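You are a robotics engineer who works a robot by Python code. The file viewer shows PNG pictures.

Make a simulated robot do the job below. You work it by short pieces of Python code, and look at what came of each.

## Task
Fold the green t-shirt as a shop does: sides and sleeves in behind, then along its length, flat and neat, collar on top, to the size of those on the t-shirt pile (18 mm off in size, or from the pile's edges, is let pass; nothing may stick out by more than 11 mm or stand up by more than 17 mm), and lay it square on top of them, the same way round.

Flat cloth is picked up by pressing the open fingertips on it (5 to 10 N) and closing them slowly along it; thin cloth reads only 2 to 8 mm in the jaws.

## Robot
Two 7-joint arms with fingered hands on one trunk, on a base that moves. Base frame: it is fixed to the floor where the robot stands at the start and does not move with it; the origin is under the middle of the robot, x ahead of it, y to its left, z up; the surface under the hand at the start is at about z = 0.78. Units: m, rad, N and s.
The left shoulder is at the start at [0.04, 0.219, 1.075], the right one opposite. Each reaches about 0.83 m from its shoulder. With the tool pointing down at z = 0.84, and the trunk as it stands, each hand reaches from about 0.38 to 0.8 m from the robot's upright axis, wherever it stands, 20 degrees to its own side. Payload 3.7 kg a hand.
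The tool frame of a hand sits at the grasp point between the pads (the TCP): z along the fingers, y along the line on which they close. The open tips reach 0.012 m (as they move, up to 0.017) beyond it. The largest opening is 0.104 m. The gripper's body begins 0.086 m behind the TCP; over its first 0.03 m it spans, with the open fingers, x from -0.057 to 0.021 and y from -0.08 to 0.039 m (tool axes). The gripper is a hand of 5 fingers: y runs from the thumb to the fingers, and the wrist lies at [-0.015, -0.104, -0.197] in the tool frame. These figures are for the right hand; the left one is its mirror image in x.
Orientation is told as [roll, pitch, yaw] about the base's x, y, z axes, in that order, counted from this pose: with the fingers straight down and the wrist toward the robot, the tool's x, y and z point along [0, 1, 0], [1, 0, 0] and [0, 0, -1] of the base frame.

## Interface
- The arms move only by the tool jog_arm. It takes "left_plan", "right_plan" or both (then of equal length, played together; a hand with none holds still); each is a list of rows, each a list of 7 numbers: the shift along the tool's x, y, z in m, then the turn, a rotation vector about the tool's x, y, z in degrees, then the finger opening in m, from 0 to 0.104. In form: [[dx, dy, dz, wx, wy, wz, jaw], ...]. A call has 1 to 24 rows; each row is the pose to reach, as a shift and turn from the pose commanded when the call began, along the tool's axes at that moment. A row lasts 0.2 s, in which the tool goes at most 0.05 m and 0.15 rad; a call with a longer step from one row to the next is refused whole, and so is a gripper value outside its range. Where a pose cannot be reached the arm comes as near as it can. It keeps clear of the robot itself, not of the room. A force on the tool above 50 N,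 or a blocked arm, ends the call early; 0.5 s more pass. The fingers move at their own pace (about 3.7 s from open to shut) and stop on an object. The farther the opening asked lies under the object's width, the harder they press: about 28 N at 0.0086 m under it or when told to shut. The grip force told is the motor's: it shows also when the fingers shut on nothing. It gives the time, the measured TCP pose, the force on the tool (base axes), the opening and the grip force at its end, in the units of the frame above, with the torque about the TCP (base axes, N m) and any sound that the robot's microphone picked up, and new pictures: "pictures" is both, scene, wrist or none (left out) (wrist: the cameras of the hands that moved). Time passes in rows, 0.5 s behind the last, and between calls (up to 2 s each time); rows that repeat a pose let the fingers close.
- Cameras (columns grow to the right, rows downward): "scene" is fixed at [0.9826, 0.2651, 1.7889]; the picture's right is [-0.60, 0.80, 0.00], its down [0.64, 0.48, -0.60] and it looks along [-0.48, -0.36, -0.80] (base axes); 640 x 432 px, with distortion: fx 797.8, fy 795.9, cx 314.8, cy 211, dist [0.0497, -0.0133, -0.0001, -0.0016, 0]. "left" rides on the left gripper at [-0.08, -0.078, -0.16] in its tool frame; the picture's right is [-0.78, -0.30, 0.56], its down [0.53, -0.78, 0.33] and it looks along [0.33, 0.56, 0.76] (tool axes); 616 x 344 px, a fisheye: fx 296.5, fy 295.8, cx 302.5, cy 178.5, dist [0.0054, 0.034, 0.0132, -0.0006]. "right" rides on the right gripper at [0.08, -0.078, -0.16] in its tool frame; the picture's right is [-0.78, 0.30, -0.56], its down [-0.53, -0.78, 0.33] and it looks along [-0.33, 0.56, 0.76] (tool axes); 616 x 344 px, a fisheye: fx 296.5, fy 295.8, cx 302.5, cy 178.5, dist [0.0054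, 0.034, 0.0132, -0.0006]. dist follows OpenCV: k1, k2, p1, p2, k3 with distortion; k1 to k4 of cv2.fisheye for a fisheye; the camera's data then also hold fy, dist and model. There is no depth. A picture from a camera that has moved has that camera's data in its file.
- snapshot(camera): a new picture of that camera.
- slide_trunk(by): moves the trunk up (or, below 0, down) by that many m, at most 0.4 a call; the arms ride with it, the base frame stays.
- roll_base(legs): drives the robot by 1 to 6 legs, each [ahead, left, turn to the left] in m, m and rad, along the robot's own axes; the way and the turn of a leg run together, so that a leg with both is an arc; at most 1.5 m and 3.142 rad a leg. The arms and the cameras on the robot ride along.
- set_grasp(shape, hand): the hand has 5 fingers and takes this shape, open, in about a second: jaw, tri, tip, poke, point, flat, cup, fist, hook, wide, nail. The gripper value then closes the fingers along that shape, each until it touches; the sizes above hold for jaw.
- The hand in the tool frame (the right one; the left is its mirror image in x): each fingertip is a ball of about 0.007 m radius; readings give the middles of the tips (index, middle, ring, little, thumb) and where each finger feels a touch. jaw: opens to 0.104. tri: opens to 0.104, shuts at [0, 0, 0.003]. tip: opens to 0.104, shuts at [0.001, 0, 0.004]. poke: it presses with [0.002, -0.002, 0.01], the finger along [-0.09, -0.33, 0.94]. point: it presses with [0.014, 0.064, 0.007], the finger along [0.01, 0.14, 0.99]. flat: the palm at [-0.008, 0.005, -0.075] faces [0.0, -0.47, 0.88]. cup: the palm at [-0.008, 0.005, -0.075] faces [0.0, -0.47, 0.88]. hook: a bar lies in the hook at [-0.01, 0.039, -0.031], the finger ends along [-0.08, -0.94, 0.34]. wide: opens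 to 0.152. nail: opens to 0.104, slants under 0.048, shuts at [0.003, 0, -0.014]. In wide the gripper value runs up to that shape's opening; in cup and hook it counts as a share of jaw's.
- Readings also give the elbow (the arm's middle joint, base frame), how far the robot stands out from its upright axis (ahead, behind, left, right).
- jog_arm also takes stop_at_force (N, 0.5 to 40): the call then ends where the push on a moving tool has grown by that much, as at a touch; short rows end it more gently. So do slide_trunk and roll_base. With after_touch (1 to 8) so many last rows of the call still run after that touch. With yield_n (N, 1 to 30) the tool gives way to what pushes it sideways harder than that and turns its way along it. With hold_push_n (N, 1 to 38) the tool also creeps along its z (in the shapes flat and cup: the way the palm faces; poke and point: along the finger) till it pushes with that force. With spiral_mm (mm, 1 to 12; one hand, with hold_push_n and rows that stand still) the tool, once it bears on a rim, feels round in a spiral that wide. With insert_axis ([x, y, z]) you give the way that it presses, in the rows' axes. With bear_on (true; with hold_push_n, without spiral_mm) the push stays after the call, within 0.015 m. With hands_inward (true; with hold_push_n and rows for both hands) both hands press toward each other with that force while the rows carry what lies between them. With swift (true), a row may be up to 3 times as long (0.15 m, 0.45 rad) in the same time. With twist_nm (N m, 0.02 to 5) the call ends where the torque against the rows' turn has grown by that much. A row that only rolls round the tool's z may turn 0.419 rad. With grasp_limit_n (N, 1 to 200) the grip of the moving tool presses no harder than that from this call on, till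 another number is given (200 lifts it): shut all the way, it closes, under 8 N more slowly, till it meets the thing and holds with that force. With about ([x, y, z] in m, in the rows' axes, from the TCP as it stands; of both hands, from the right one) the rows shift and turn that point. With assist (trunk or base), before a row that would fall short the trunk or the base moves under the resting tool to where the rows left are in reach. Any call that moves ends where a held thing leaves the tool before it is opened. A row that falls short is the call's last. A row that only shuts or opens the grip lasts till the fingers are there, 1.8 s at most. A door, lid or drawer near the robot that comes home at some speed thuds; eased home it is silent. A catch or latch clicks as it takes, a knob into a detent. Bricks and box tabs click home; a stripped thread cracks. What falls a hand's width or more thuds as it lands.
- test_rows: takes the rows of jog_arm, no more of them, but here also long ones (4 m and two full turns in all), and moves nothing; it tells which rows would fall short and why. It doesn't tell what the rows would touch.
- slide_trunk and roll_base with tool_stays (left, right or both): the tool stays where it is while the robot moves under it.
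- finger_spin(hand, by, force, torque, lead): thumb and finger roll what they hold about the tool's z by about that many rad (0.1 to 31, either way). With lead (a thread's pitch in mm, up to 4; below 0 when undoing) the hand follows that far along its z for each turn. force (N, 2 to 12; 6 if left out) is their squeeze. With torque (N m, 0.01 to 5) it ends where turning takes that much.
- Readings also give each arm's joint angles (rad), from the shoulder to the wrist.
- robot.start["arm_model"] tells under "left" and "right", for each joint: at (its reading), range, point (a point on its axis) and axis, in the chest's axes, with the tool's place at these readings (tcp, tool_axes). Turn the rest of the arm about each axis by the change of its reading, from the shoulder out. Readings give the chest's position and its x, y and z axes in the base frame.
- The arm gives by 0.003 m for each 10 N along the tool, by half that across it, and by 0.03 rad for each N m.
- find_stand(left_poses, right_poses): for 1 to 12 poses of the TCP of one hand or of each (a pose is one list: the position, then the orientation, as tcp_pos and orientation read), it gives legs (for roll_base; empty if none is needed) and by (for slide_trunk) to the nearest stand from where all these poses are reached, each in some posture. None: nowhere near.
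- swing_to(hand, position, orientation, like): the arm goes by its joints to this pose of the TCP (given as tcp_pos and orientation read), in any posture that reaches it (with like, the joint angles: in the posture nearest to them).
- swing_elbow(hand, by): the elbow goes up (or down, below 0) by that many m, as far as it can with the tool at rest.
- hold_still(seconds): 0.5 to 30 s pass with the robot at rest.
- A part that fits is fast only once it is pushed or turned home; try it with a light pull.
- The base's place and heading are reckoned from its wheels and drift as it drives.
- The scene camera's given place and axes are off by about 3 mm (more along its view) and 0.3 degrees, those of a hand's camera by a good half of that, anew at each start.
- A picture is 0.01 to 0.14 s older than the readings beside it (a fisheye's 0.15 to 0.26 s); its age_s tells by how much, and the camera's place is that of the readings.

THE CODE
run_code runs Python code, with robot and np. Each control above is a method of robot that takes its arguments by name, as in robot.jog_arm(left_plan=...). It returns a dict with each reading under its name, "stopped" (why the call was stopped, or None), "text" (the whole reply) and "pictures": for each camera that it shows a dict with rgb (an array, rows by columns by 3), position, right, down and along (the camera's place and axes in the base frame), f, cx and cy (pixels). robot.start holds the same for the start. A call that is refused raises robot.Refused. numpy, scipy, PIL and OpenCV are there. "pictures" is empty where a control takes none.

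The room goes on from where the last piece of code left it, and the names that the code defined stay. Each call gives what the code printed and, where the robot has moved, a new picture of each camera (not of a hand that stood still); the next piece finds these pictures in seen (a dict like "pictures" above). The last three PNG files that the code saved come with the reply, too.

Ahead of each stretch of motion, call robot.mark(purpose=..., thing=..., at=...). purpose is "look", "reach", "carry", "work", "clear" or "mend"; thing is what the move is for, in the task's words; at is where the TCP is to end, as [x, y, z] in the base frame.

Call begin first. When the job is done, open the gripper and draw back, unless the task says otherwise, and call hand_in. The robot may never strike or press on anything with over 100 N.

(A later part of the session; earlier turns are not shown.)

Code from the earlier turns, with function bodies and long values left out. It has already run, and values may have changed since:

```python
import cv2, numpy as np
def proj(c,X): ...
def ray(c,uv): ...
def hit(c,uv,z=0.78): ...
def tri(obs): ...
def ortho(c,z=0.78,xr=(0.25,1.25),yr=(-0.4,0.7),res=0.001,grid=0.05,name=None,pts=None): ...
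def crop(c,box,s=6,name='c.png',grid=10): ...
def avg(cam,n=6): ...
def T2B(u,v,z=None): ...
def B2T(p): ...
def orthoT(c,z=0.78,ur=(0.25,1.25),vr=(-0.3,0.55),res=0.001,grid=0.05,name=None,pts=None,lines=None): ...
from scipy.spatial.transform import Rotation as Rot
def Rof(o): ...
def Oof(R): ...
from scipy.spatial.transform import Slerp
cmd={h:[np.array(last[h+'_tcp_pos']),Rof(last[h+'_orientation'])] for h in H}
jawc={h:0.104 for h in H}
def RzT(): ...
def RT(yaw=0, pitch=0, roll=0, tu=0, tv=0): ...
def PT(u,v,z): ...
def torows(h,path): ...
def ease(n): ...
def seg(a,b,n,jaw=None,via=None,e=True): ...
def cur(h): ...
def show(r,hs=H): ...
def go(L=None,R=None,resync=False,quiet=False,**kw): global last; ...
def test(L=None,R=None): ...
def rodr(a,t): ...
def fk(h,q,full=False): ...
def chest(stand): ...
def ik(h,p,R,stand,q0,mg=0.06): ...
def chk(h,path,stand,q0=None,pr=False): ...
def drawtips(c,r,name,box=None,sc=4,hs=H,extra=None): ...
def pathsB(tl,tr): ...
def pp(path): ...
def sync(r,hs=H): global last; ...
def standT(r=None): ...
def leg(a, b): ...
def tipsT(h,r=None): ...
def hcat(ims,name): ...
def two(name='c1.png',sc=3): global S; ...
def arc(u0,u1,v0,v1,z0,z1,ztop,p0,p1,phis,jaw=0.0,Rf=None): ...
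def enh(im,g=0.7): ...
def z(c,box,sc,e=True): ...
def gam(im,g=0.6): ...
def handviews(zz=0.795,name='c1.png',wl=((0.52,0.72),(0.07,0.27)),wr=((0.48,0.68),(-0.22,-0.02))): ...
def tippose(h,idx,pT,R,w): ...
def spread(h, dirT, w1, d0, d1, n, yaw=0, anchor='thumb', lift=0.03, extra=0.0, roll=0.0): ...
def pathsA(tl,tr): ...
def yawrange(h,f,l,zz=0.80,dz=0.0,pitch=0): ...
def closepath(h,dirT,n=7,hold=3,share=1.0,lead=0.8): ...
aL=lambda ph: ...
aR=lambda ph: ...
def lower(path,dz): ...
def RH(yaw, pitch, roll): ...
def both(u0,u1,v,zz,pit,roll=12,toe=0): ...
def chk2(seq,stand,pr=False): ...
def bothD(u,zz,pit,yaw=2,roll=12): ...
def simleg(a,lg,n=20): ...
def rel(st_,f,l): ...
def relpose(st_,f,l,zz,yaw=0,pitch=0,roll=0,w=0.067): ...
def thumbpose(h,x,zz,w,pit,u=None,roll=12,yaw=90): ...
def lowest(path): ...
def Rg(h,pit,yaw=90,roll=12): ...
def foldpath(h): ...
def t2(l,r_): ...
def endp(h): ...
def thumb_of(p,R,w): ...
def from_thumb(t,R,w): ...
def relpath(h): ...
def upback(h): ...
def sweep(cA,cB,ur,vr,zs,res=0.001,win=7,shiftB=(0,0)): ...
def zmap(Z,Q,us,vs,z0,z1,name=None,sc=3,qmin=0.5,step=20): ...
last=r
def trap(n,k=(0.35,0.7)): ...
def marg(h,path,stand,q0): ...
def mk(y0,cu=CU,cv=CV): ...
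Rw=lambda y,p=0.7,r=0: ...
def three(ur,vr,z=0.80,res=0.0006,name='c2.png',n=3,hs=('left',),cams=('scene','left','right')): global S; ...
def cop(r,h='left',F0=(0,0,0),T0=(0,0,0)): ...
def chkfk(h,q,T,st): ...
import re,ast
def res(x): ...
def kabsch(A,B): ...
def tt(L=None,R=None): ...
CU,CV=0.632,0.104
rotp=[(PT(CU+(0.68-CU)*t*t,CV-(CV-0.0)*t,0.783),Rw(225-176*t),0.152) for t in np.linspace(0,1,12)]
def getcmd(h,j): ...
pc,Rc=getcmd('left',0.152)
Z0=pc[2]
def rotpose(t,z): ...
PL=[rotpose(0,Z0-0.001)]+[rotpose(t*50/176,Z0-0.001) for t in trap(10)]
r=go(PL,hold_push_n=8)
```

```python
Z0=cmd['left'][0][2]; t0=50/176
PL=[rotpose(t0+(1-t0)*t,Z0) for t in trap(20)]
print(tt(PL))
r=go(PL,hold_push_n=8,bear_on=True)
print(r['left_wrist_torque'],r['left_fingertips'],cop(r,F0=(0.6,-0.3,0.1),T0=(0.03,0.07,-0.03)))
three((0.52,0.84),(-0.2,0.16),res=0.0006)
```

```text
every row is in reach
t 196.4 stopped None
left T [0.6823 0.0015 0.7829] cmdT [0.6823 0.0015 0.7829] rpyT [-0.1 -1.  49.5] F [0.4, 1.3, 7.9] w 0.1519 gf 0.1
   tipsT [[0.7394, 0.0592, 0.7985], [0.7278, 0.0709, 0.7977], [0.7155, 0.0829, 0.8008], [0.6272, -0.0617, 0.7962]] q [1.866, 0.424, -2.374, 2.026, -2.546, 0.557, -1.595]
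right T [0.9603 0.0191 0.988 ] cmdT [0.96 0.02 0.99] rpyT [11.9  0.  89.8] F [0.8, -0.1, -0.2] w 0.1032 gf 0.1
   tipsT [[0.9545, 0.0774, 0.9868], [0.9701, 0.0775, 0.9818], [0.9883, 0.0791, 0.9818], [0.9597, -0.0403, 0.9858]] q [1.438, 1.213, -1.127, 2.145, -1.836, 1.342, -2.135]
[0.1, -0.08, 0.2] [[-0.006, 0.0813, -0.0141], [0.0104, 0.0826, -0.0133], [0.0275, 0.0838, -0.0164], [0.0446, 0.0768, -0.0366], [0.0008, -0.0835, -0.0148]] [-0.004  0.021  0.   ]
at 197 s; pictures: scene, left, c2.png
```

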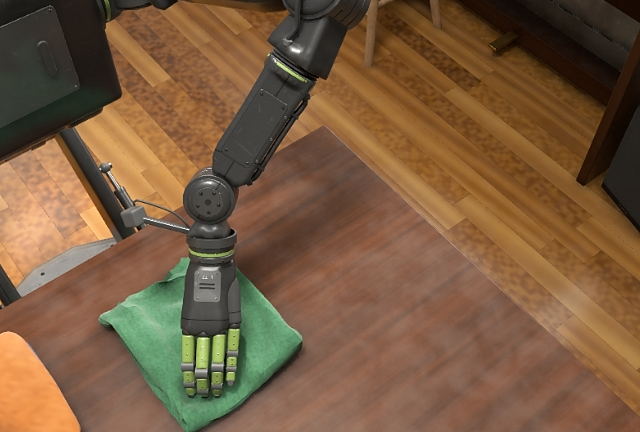

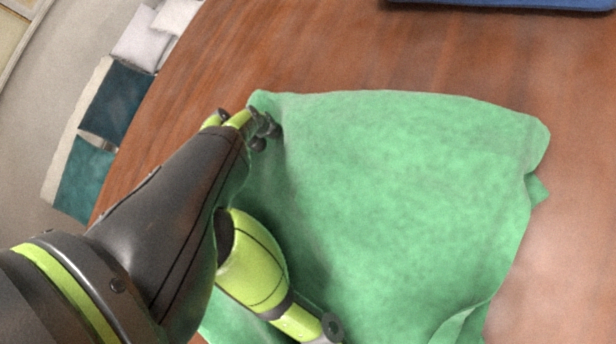

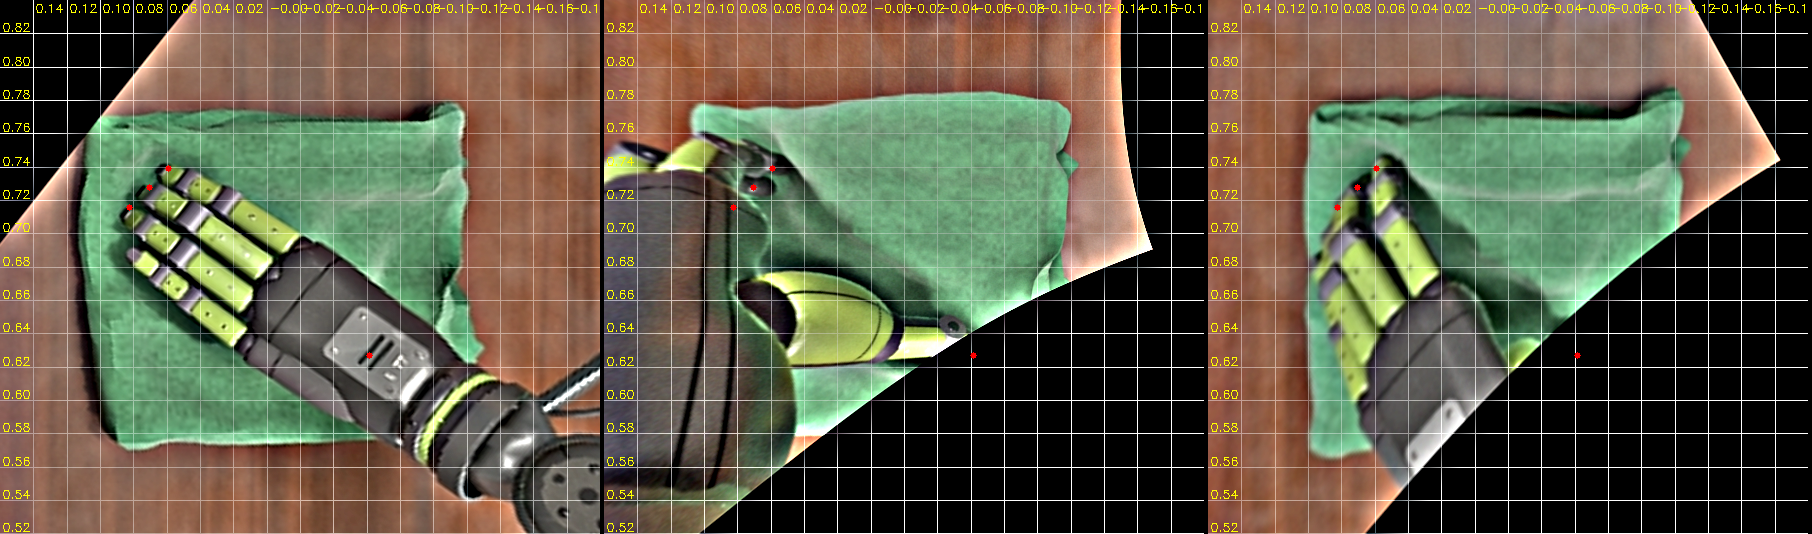

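```python
S={k:avg(k,6) for k in ['left','right','scene']}
zs=np.arange(0.775,0.84,0.001)
def bestshift(cA,cB,ur,vr,zr,rng=0.008):
    out=[]
    for du in np.arange(-rng,rng+1e-6,0.002):
        for dv in np.arange(-rng,rng+1e-6,0.002):
            Z,Q,_,_=sweep(cA,cB,ur,vr,zr,shiftB=(du,dv)); out.append((Q.mean(),du,dv,np.median(Z)))
    out.sort(reverse=True); return np.round(out[:4],4)
print(bestshift(S['left'],S['right'],(0.79,0.85),(-0.1,0.05),np.array([0.78]),0.012))
print(bestshift(S['scene'],S['right'],(0.79,0.85),(-0.1,0.05),np.array([0.78]),0.012))
crop(S['left'],(330,70,600,344),4,'c1.png',20)
crop(S['right'],(0,60,200,344),4,'c2.png',20)
crop(S['scene'],(90,240,310,432),5,'c3.png',20)
```

```text
[[ 0.1795  0.008  -0.006   0.78  ]
 [ 0.1637  0.01   -0.006   0.78  ]
 [ 0.162   0.006  -0.006   0.78  ]
 [ 0.1299  0.012  -0.006   0.78  ]]
[[ 0.4032 -0.006  -0.002   0.78  ]
 [ 0.3992 -0.008  -0.002   0.78  ]
 [ 0.3867 -0.004  -0.002   0.78  ]
 [ 0.373  -0.01   -0.002   0.78  ]]
at 197 s; pictures: c1.png, c2.png, c3.png
```

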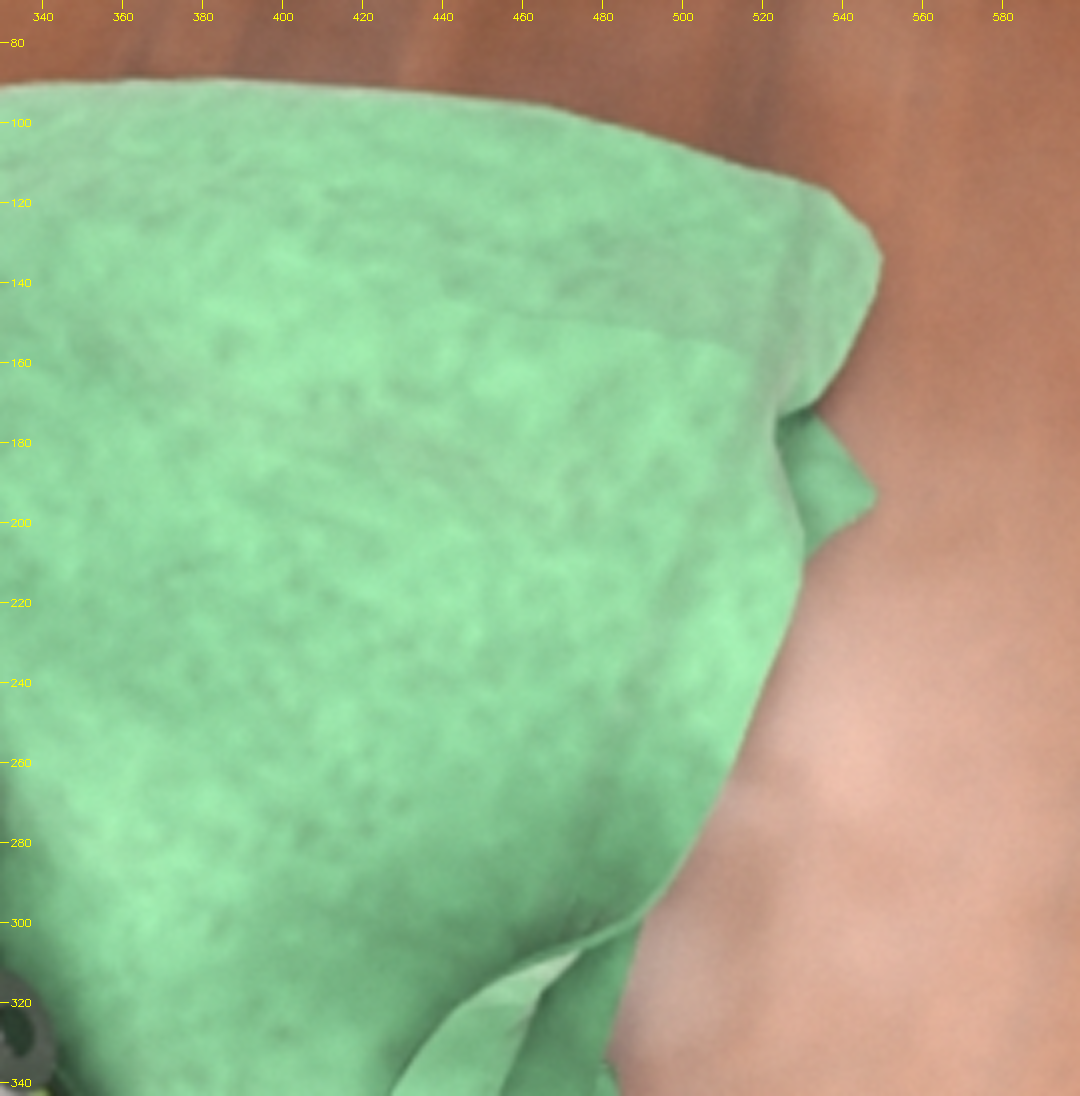

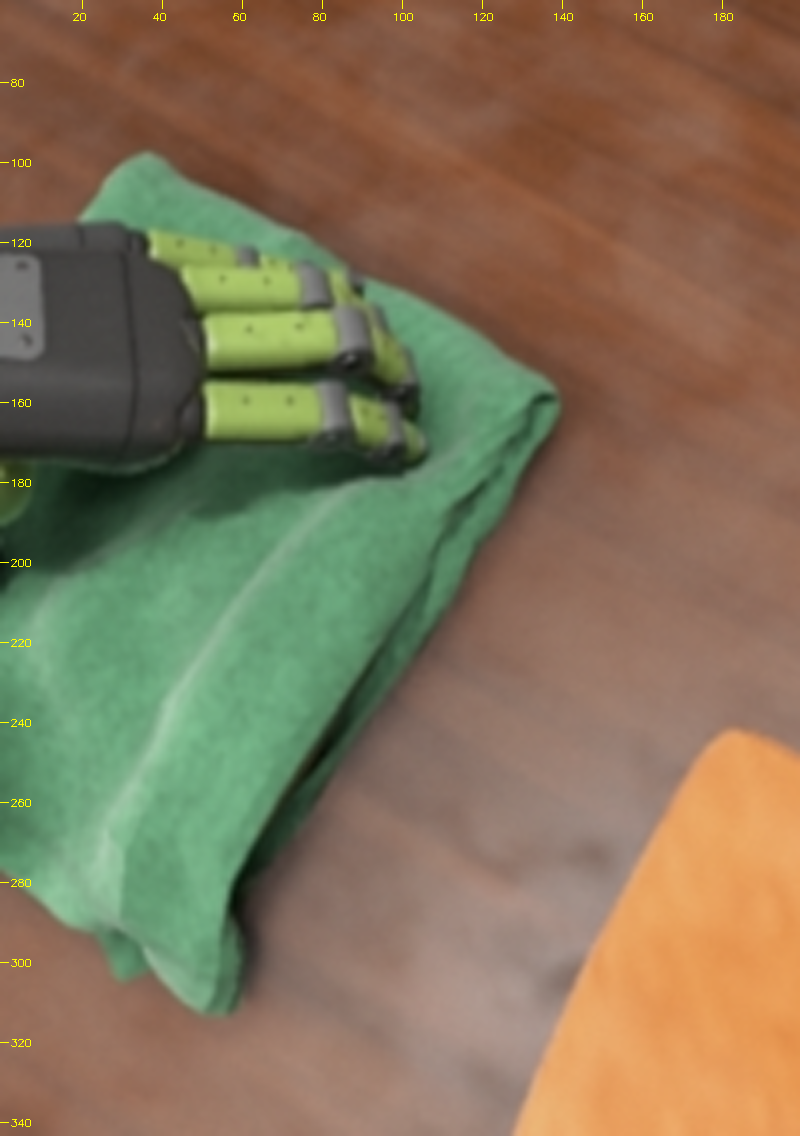

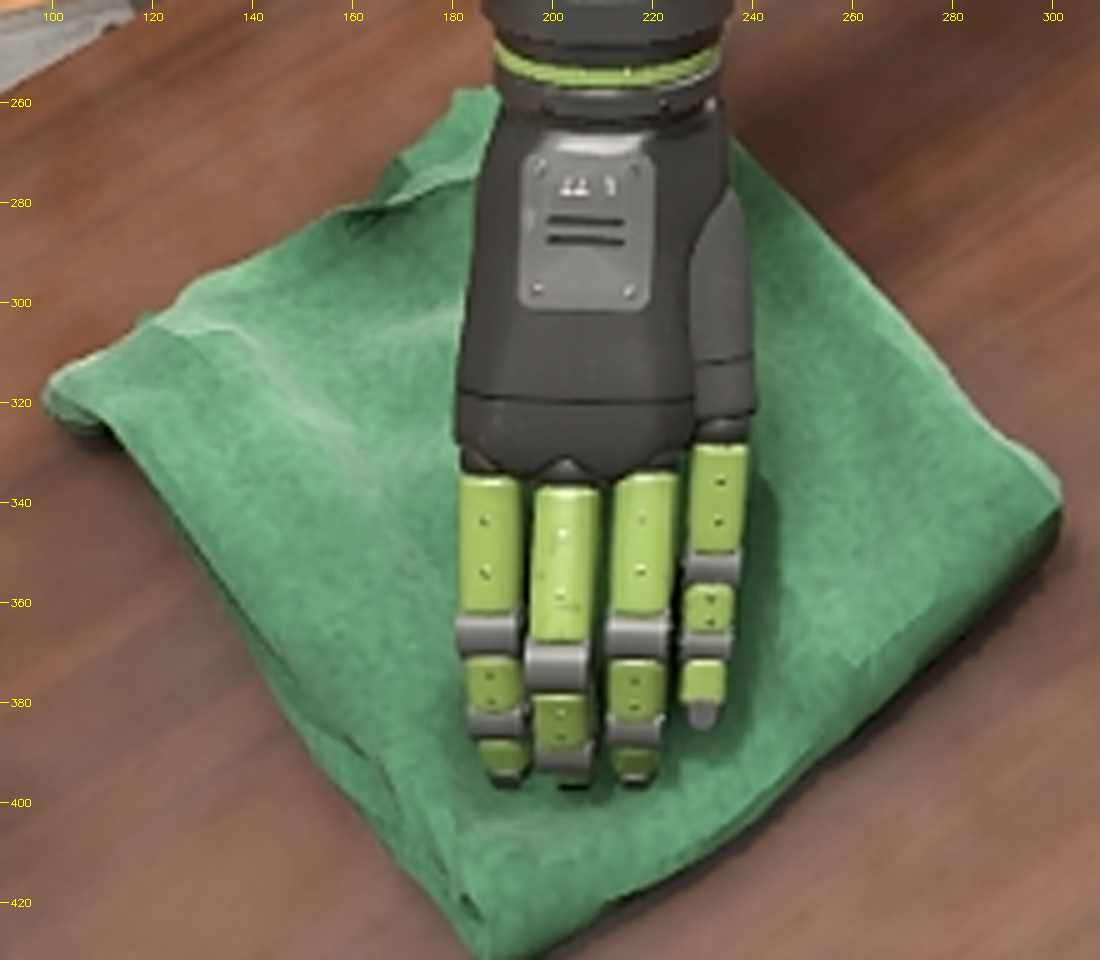

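```python
robot.mark(purpose="carry",thing="green t-shirt: slide the folded packet to the table edge",at=[float(x) for x in PT(0.682,-0.116,0.783)])
r=robot.roll_base(legs=[[-0.117,0.0,0.0]]); print(r['stopped']); last=r
print(standT()); show(r); print(r['left_wrist_torque'])
three((0.52,0.84),(-0.3,0.06),res=0.0006)
```

```text
None
(np.float64(0.7187236086346059), np.float64(-0.5299102512607674), np.float64(90.24395005970325), np.float64(0.014399999999999968))
t 202.1 stopped None
left T [ 0.6816 -0.111   0.7816] cmdT [0.6823 0.0015 0.7829] rpyT [-0.1 -1.3 49.3] F [0.8, 2.3, 10.5] w 0.1519 gf 0.0
   tipsT [[0.7389, -0.0535, 0.7976], [0.7273, -0.0418, 0.7968], [0.7151, -0.0298, 0.7999], [0.6256, -0.1756, 0.7959]] q [1.874, 0.447, -2.354, 2.091, -2.581, 0.611, -1.578]
right T [ 0.9589 -0.0936  0.9864] cmdT [0.96 0.02 0.99] rpyT [12.   0.1 89.9] F [0.6, -0.1, -0.3] w 0.1032 gf 0.1
   tipsT [[0.953, -0.0353, 0.9851], [0.9686, -0.0351, 0.9801], [0.9868, -0.0335, 0.9801], [0.9584, -0.153, 0.9843]] q [1.452, 1.251, -1.108, 2.208, -1.819, 1.353, -2.11]
[0.25, -0.23, 0.05]
at 203 s; pictures: scene, right, left, c2.png
```

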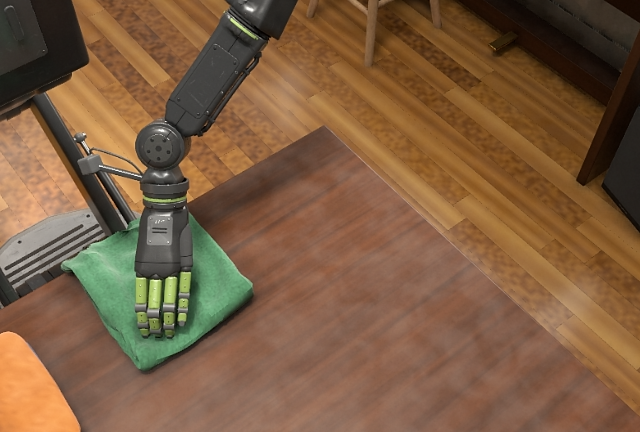

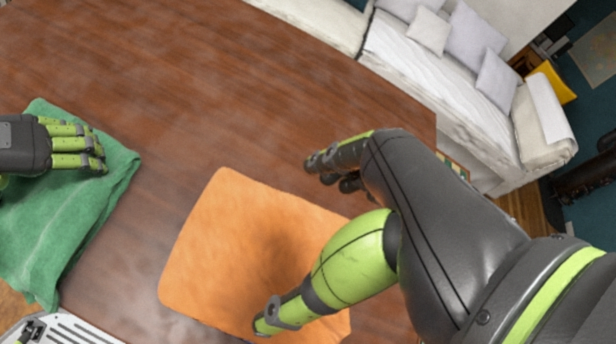

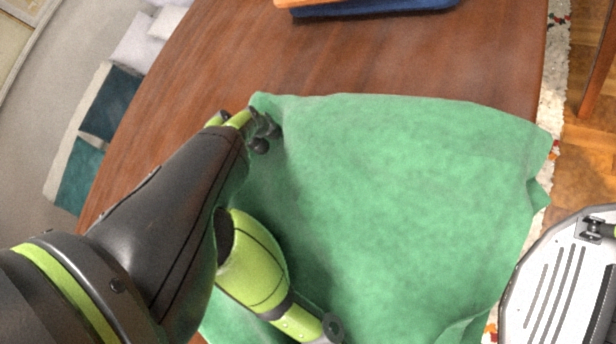

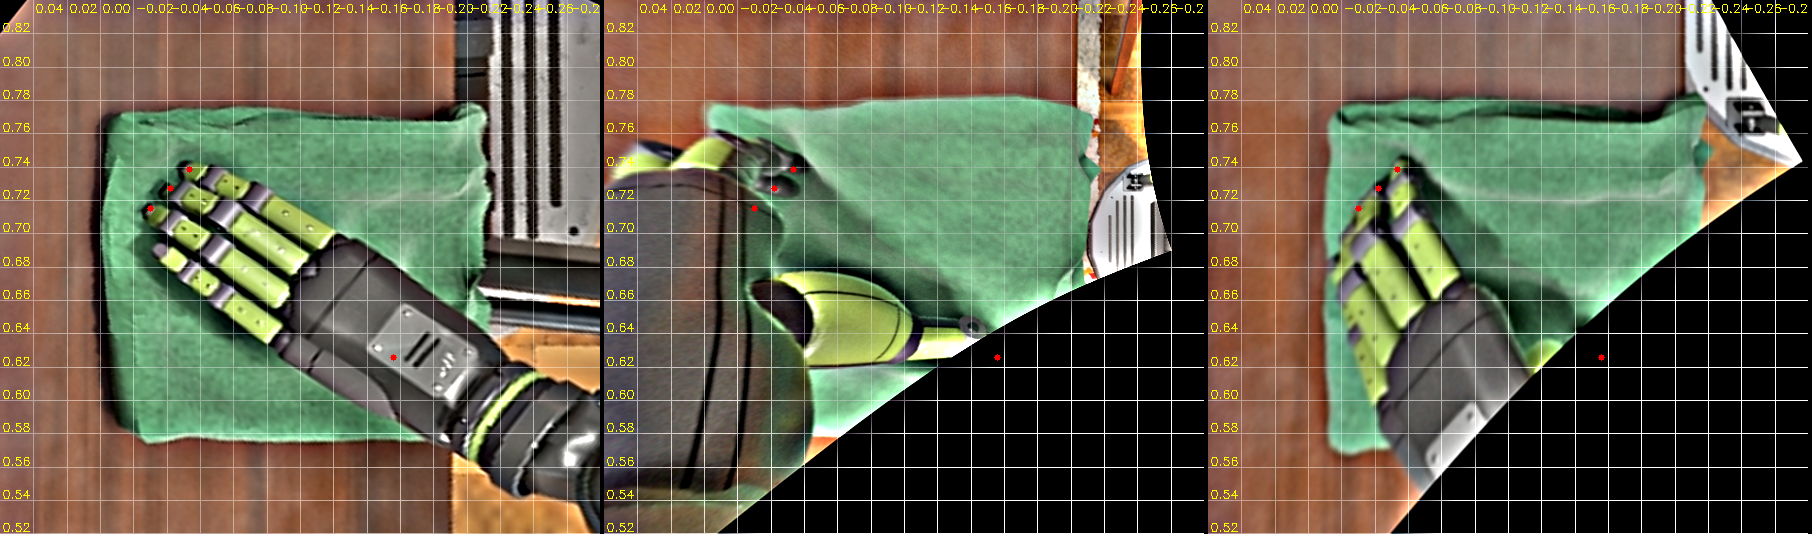

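```python
pc,Rc=getcmd('left',0.152); cmd['left']=[pc.copy(),RT(yaw=49,pitch=-0.9,roll=0)]
cmd['right']=[np.array(last['right_tcp_pos']),Rof(last['right_orientation'])]
p0=B2T(pc); R0_=cmd['left'][1]
PL=[(PT(p0[0],p0[1]-0.003,p0[2]),R0_,0.152),(PT(p0[0],p0[1]-0.0065,p0[2]),R0_,0.152),(PT(p0[0],p0[1]-0.007,p0[2]+0.001),R0_,0.152),(PT(p0[0],p0[1]-0.007,p0[2]+0.008),R0_,0.152),(PT(p0[0],p0[1]-0.007,p0[2]+0.025),R0_,0.152)]
a=PL[-1]; b=(PT(0.63,-0.135,0.985),Rg('left',-12),0.152)
ts=np.cumsum([0.8,1,1,1,1,1,1,0.8,0.5]); ts/=ts[-1]; SL=Slerp([0,1],Rot.from_matrix([a[1],b[1]])); via=PT(p0[0],p0[1]-0.007,0.92)
PL+=[(a[0]*(1-t)**2+2*t*(1-t)*via+b[0]*t*t,SL(t).as_matrix(),0.152) for t in ts]
PR=[cur('right')]*5+seg(cur('right'),(PT(0.81,-0.135,0.985),Rg('right',-12),0.104),9)
print(tt(PL,PR))
robot.mark(purpose="clear",thing="green t-shirt: lift the hand off the packet",at=[float(x) for x in b[0]])
r=go(PL,PR)
robot.mark(purpose="reach",thing="green t-shirt: its open end at the table edge",at=[float(x) for x in PT(0.60,-0.27,0.80)])
r=robot.set_grasp(shape='jaw',hand='left'); last=r; jawc['left']=0.104
three((0.52,0.84),(-0.3,0.06),res=0.0006,hs=())
```

```text
every row is in reach
left fingertips at [ 0.6804 -0.1136  0.7842] [ 0.9 -1.  49.4]
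every row is in reach
t 207.2 stopped None
left T [ 0.6294 -0.1366  0.9842] cmdT [ 0.63  -0.135  0.985] rpyT [-12.3 -12.2  90.4] F [0.3, 0.5, -0.1] w 0.1519 gf 0.1
   tipsT [[0.6329, -0.0582, 1.0162], [0.6158, -0.0582, 1.0122], [0.5984, -0.057, 1.0118], [0.6262, -0.222, 0.9813]] q [2.159, 0.782, -1.909, 2.506, -2.168, 1.265, -1.203]
right T [ 0.8093 -0.1375  0.9864] cmdT [ 0.81  -0.135  0.985] rpyT [ 12.  -12.   90.1] F [0.5, 0.0, -0.5] w 0.1032 gf 0.0
   tipsT [[0.8032, -0.0803, 0.9973], [0.8188, -0.079, 0.9924], [0.837, -0.0774, 0.9928], [0.809, -0.1952, 0.972]] q [1.496, 0.787, -1.206, 2.512, -2.232, 1.679, -1.506]
at 212 s; pictures: scene, right, left, c2.png
```

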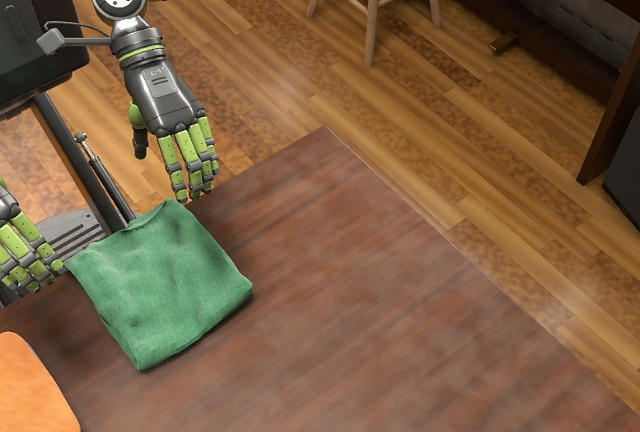

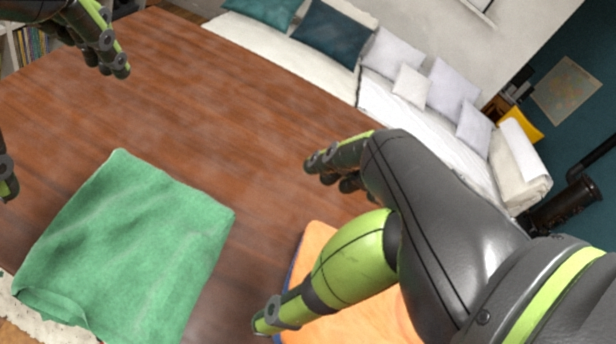

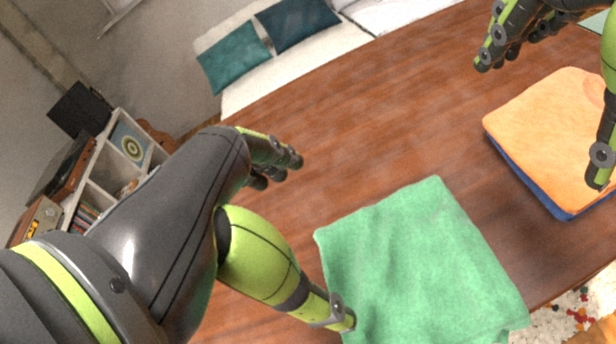

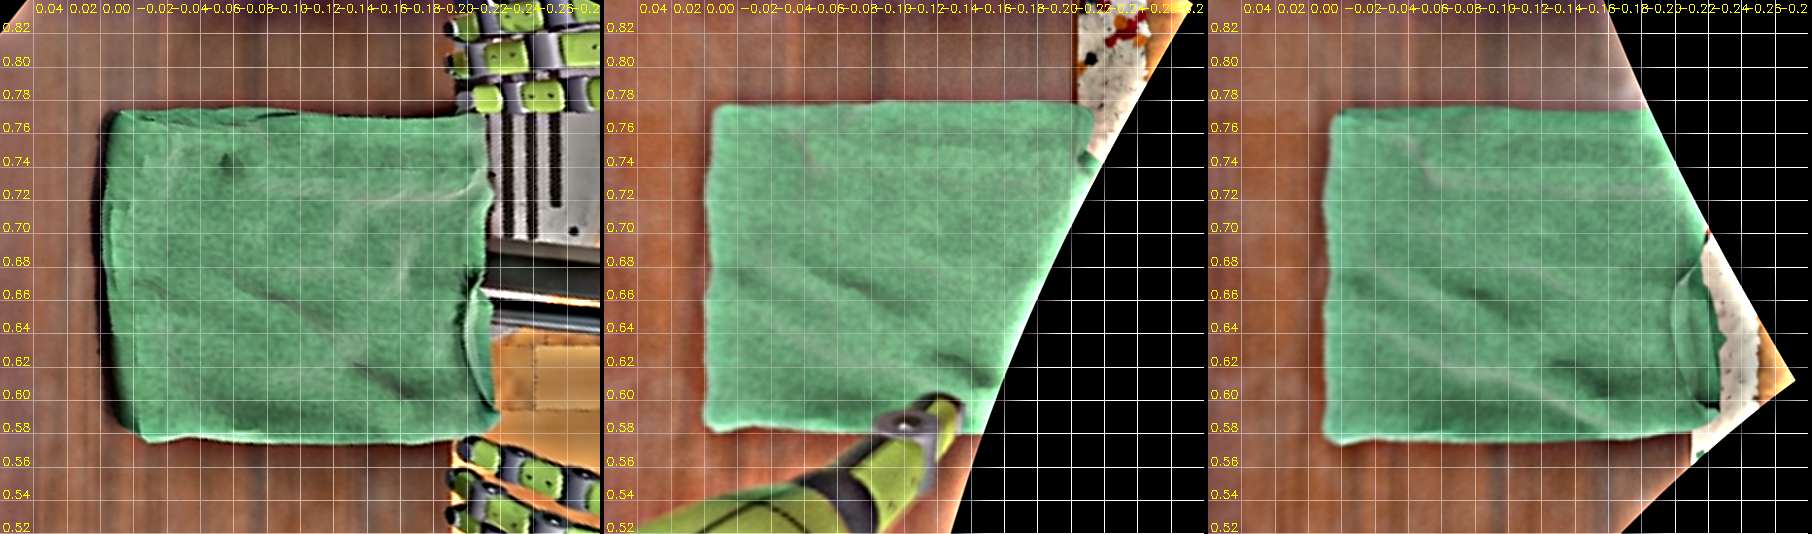

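```python
S={k:avg(k,6) for k in ['left','right','scene']}
zs=np.arange(0.77,0.85,0.001)
bb=[]
for dv in np.arange(-0.009,0.003,0.001):
    Z,Q,us,vs=sweep(S['left'],S['right'],(0.6,0.76),(-0.15,-0.02),zs[::2],shiftB=(0,dv)); bb.append((Q.mean(),dv))
dv=max(bb)[1]; print(max(bb))
Z,Q,us,vs=sweep(S['left'],S['right'],(0.54,0.86),(-0.24,0.10),zs,win=6,shiftB=(0,dv))
zt=np.median(Z[(Q>0.5)&(vs[None,:]>0.03)&(us[:,None]>0.6)&(us[:,None]<0.78)]); print('table',zt)
zmap(Z-(zt-0.78),Q,us,vs,0.78,0.825,'c1.png',sc=3,qmin=0.5,step=15)
crop(S['scene'],(50,180,270,380),5,'c3.png',20)
```

```text
(np.float32(0.8597878), np.float64(-0.008))
table 0.803
at 221 s; pictures: c1.png, c3.png
```

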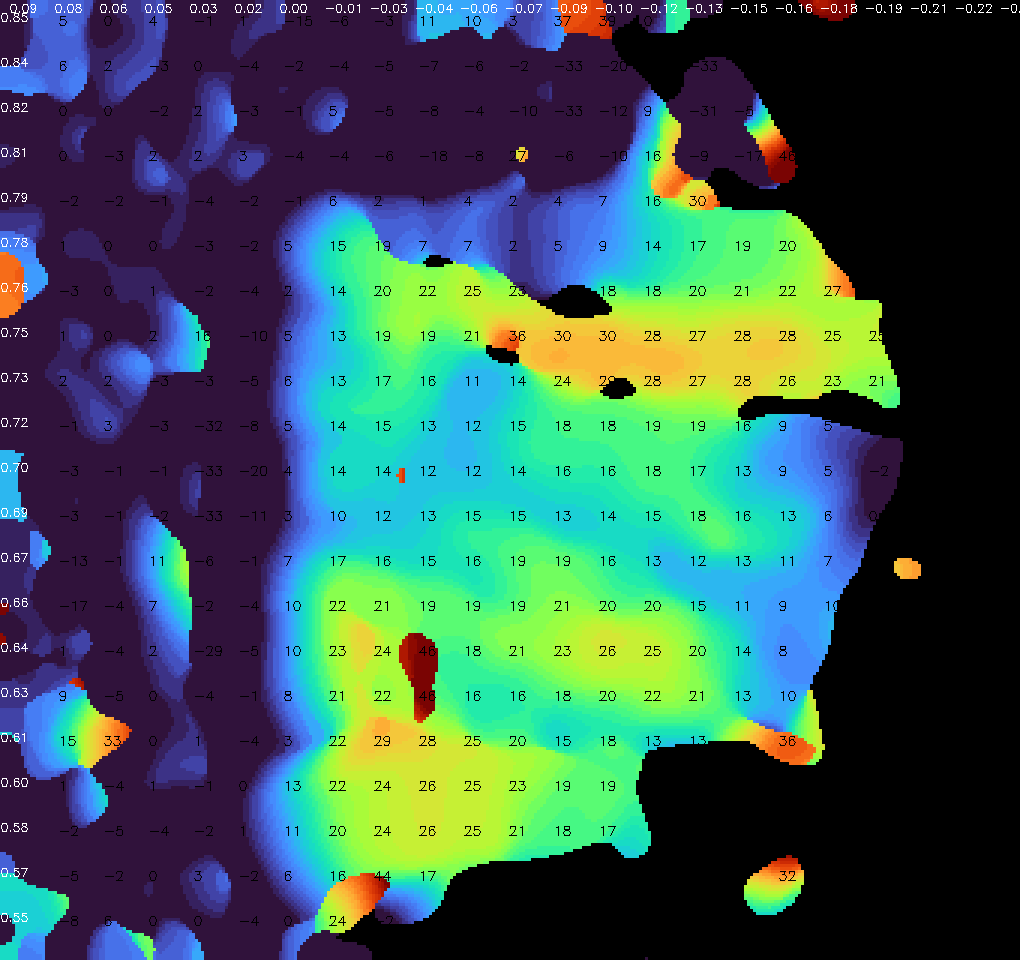

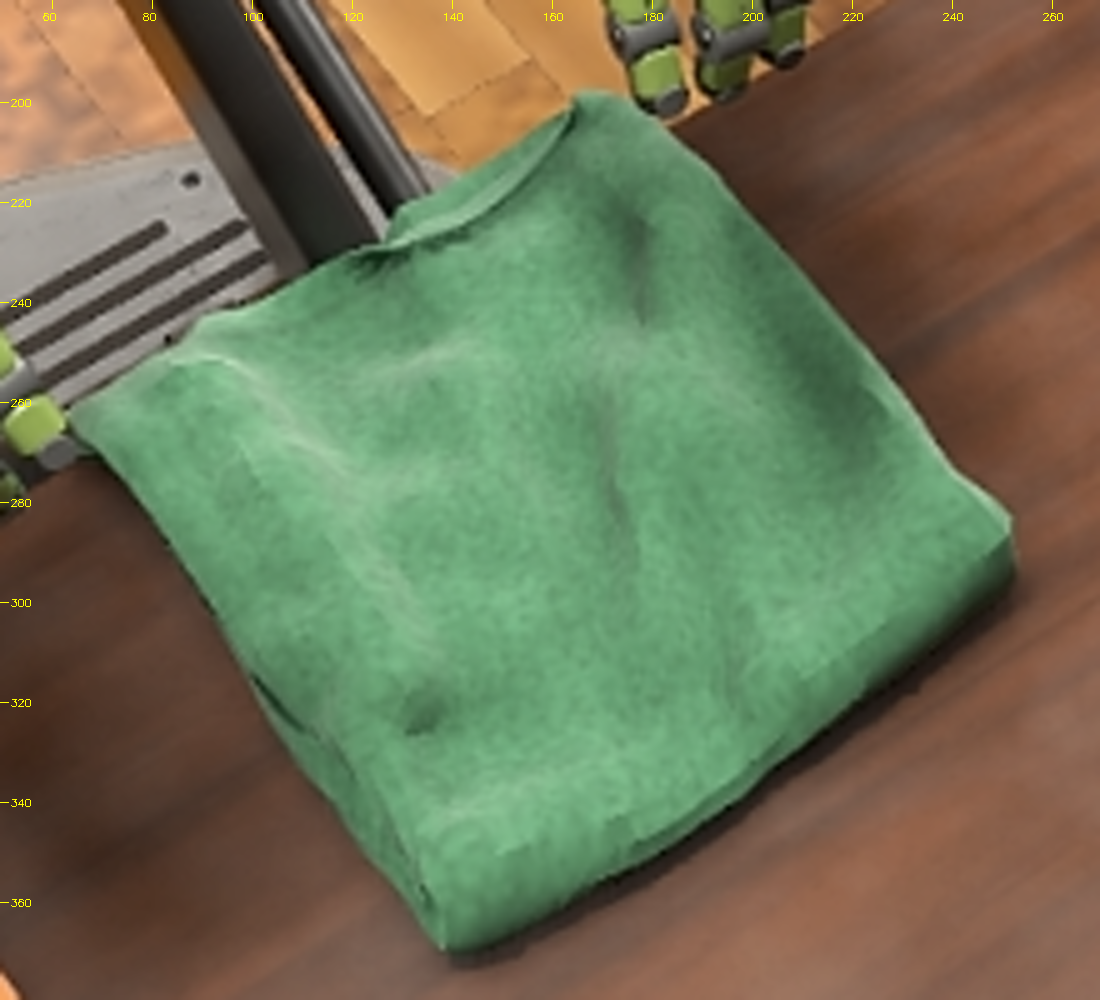

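```python
robot.mark(purpose="reach",thing="green t-shirt: its open end at the table edge",at=[float(x) for x in PT(0.60,-0.27,0.80)])
st=standT()
r=robot.roll_base(legs=[leg(st[:3],(0.678,-0.725,90.0))]); sync(r); print(r['stopped'],standT())
print(np.round(tipsT('left'),3),np.round(tipsT('right'),3))
S={k:avg(k,4) for k in ['left','right','scene']}
hcat([cv2.resize(S['left']['rgb'],None,fx=1.5,fy=1.5),cv2.resize(S['right']['rgb'],None,fx=1.5,fy=1.5)],'c3.png')
```

```text
None (np.float64(0.6784493329425616), np.float64(-0.7207840124682242), np.float64(90.07206272116402), np.float64(0.014499999999999957))
[[ 0.595 -0.273  0.997]
 [ 0.579 -0.271  0.992]
 [ 0.561 -0.271  0.992]
 [ 0.543 -0.277  1.006]
 [ 0.589 -0.389  0.972]] [[ 0.763 -0.275  0.998]
 [ 0.778 -0.274  0.993]
 [ 0.797 -0.273  0.993]
 [ 0.813 -0.281  1.005]
 [ 0.768 -0.39   0.972]]
at 229 s; pictures: scene, right, left, c3.png
```

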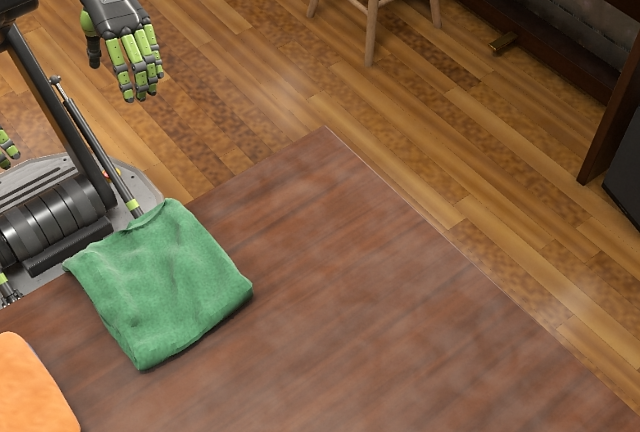

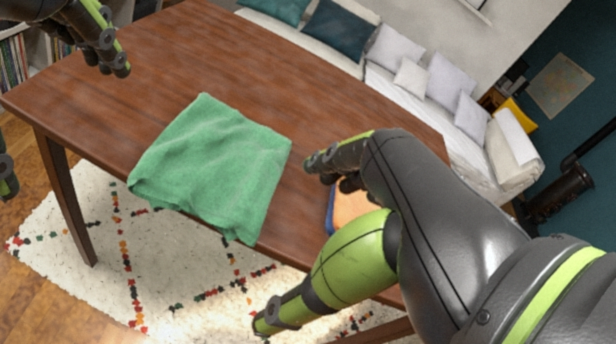

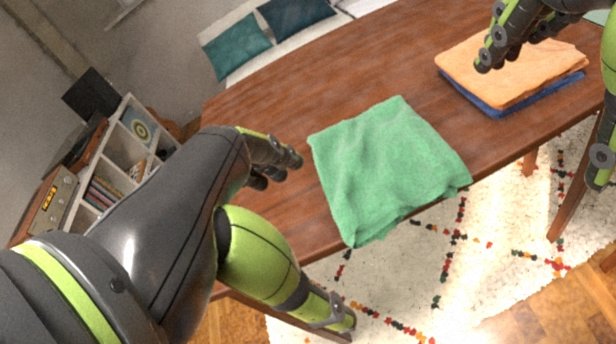

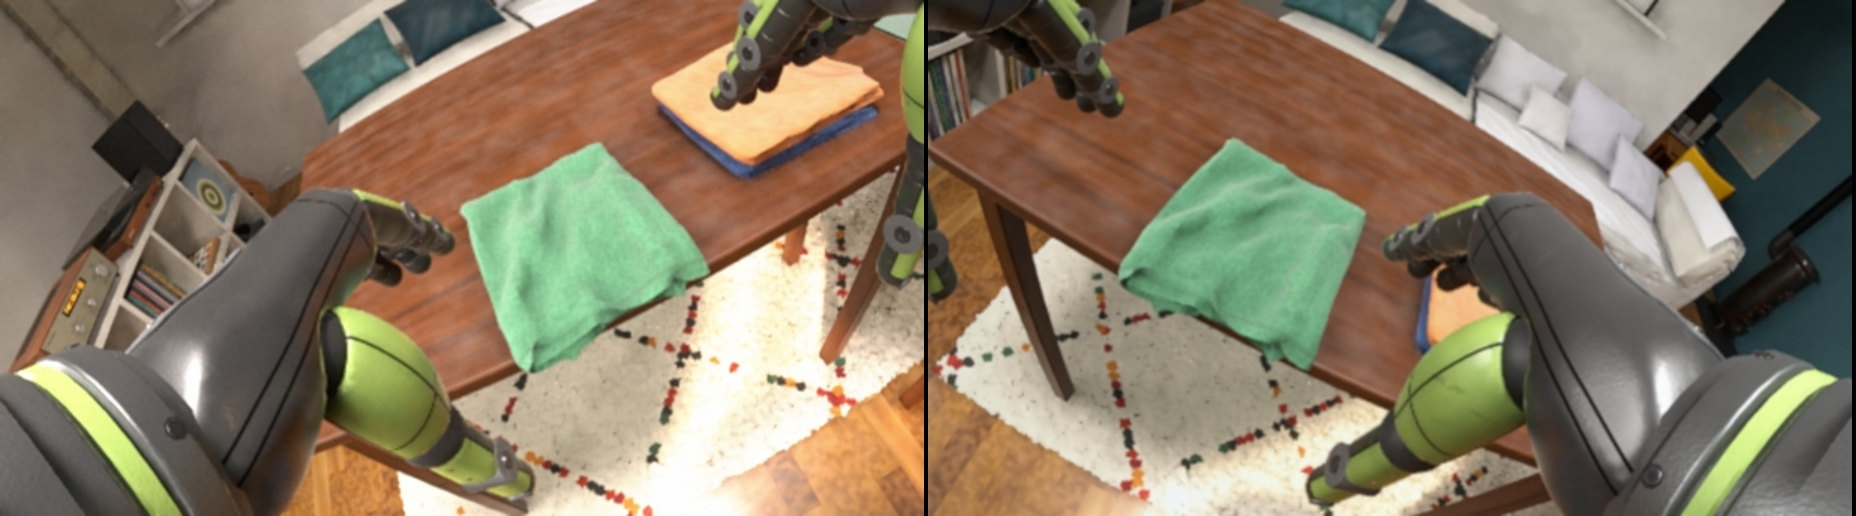

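```python
crop(S['left'],(420,20,600,130),8,'c1.png',20)
r=robot.slide_trunk(by=-0.2); sync(r); print(r['stopped'],standT())
PL=seg(cur('left'),(PT(0.597,-0.315,0.772),Rg('left',-34),0.104),6)
PR=seg(cur('right'),(PT(0.762,-0.318,0.772),Rg('right',-34),0.104),6)
print(tt(PL,PR)); print(lowest(PL))
r=go(PL,PR)
S={k:avg(k,5) for k in ['left','right','scene']}
crop(S['left'],(280,40,600,240),5,'c2.png',20); crop(S['right'],(10,40,330,240),5,'c3.png',20)
```

```text
None (np.float64(0.6783784086139449), np.float64(-0.7209063633554718), np.float64(90.07206272116402), np.float64(-0.18469999999999998))
left hand would fall short: row 2, 3, 4, 5, 6 (row 2: joint 4 at its end (1 is at the shoulder); short by 0.004 m and 0.087 rad; the last pose is in reach with the trunk moved by 0.1 m; with assist the robot looks for a place from which the rows are in reach)
[[-0.27   0.796 -0.386  0.767]
 [-0.268  0.798 -0.381  0.76 ]
 [-0.267  0.799 -0.376  0.753]
 [-0.265  0.8   -0.371  0.746]
 [-0.264  0.801 -0.366  0.74 ]
 [-0.263  0.802 -0.363  0.736]]
t 235.8 stopped None
left T [ 0.5906 -0.3269  0.7847] cmdT [ 0.597 -0.315  0.772] rpyT [-12.1 -13.5  90.1] F [0.4, 0.2, -0.1] w 0.0966 gf 0.1
   tipsT [[0.597, -0.2693, 0.7978], [0.5806, -0.2678, 0.7923], [0.5628, -0.2673, 0.7928], [0.591, -0.3852, 0.7704]] q [2.147, 0.771, -1.911, 2.508, -2.206, 1.279, -1.189]
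right T [ 0.7683 -0.3299  0.7873] cmdT [ 0.762 -0.318  0.772] rpyT [ 12.1 -12.7  89.9] F [0.3, -0.3, -0.3] w 0.1032 gf 0.1
   tipsT [[0.7624, -0.2728, 0.799], [0.778, -0.2715, 0.7941], [0.7962, -0.27, 0.7944], [0.7678, -0.3874, 0.7721]] q [1.491, 0.785, -1.208, 2.512, -2.25, 1.679, -1.508]
at 242 s; pictures: scene, right, left, c1.png, c2.png, c3.png
```

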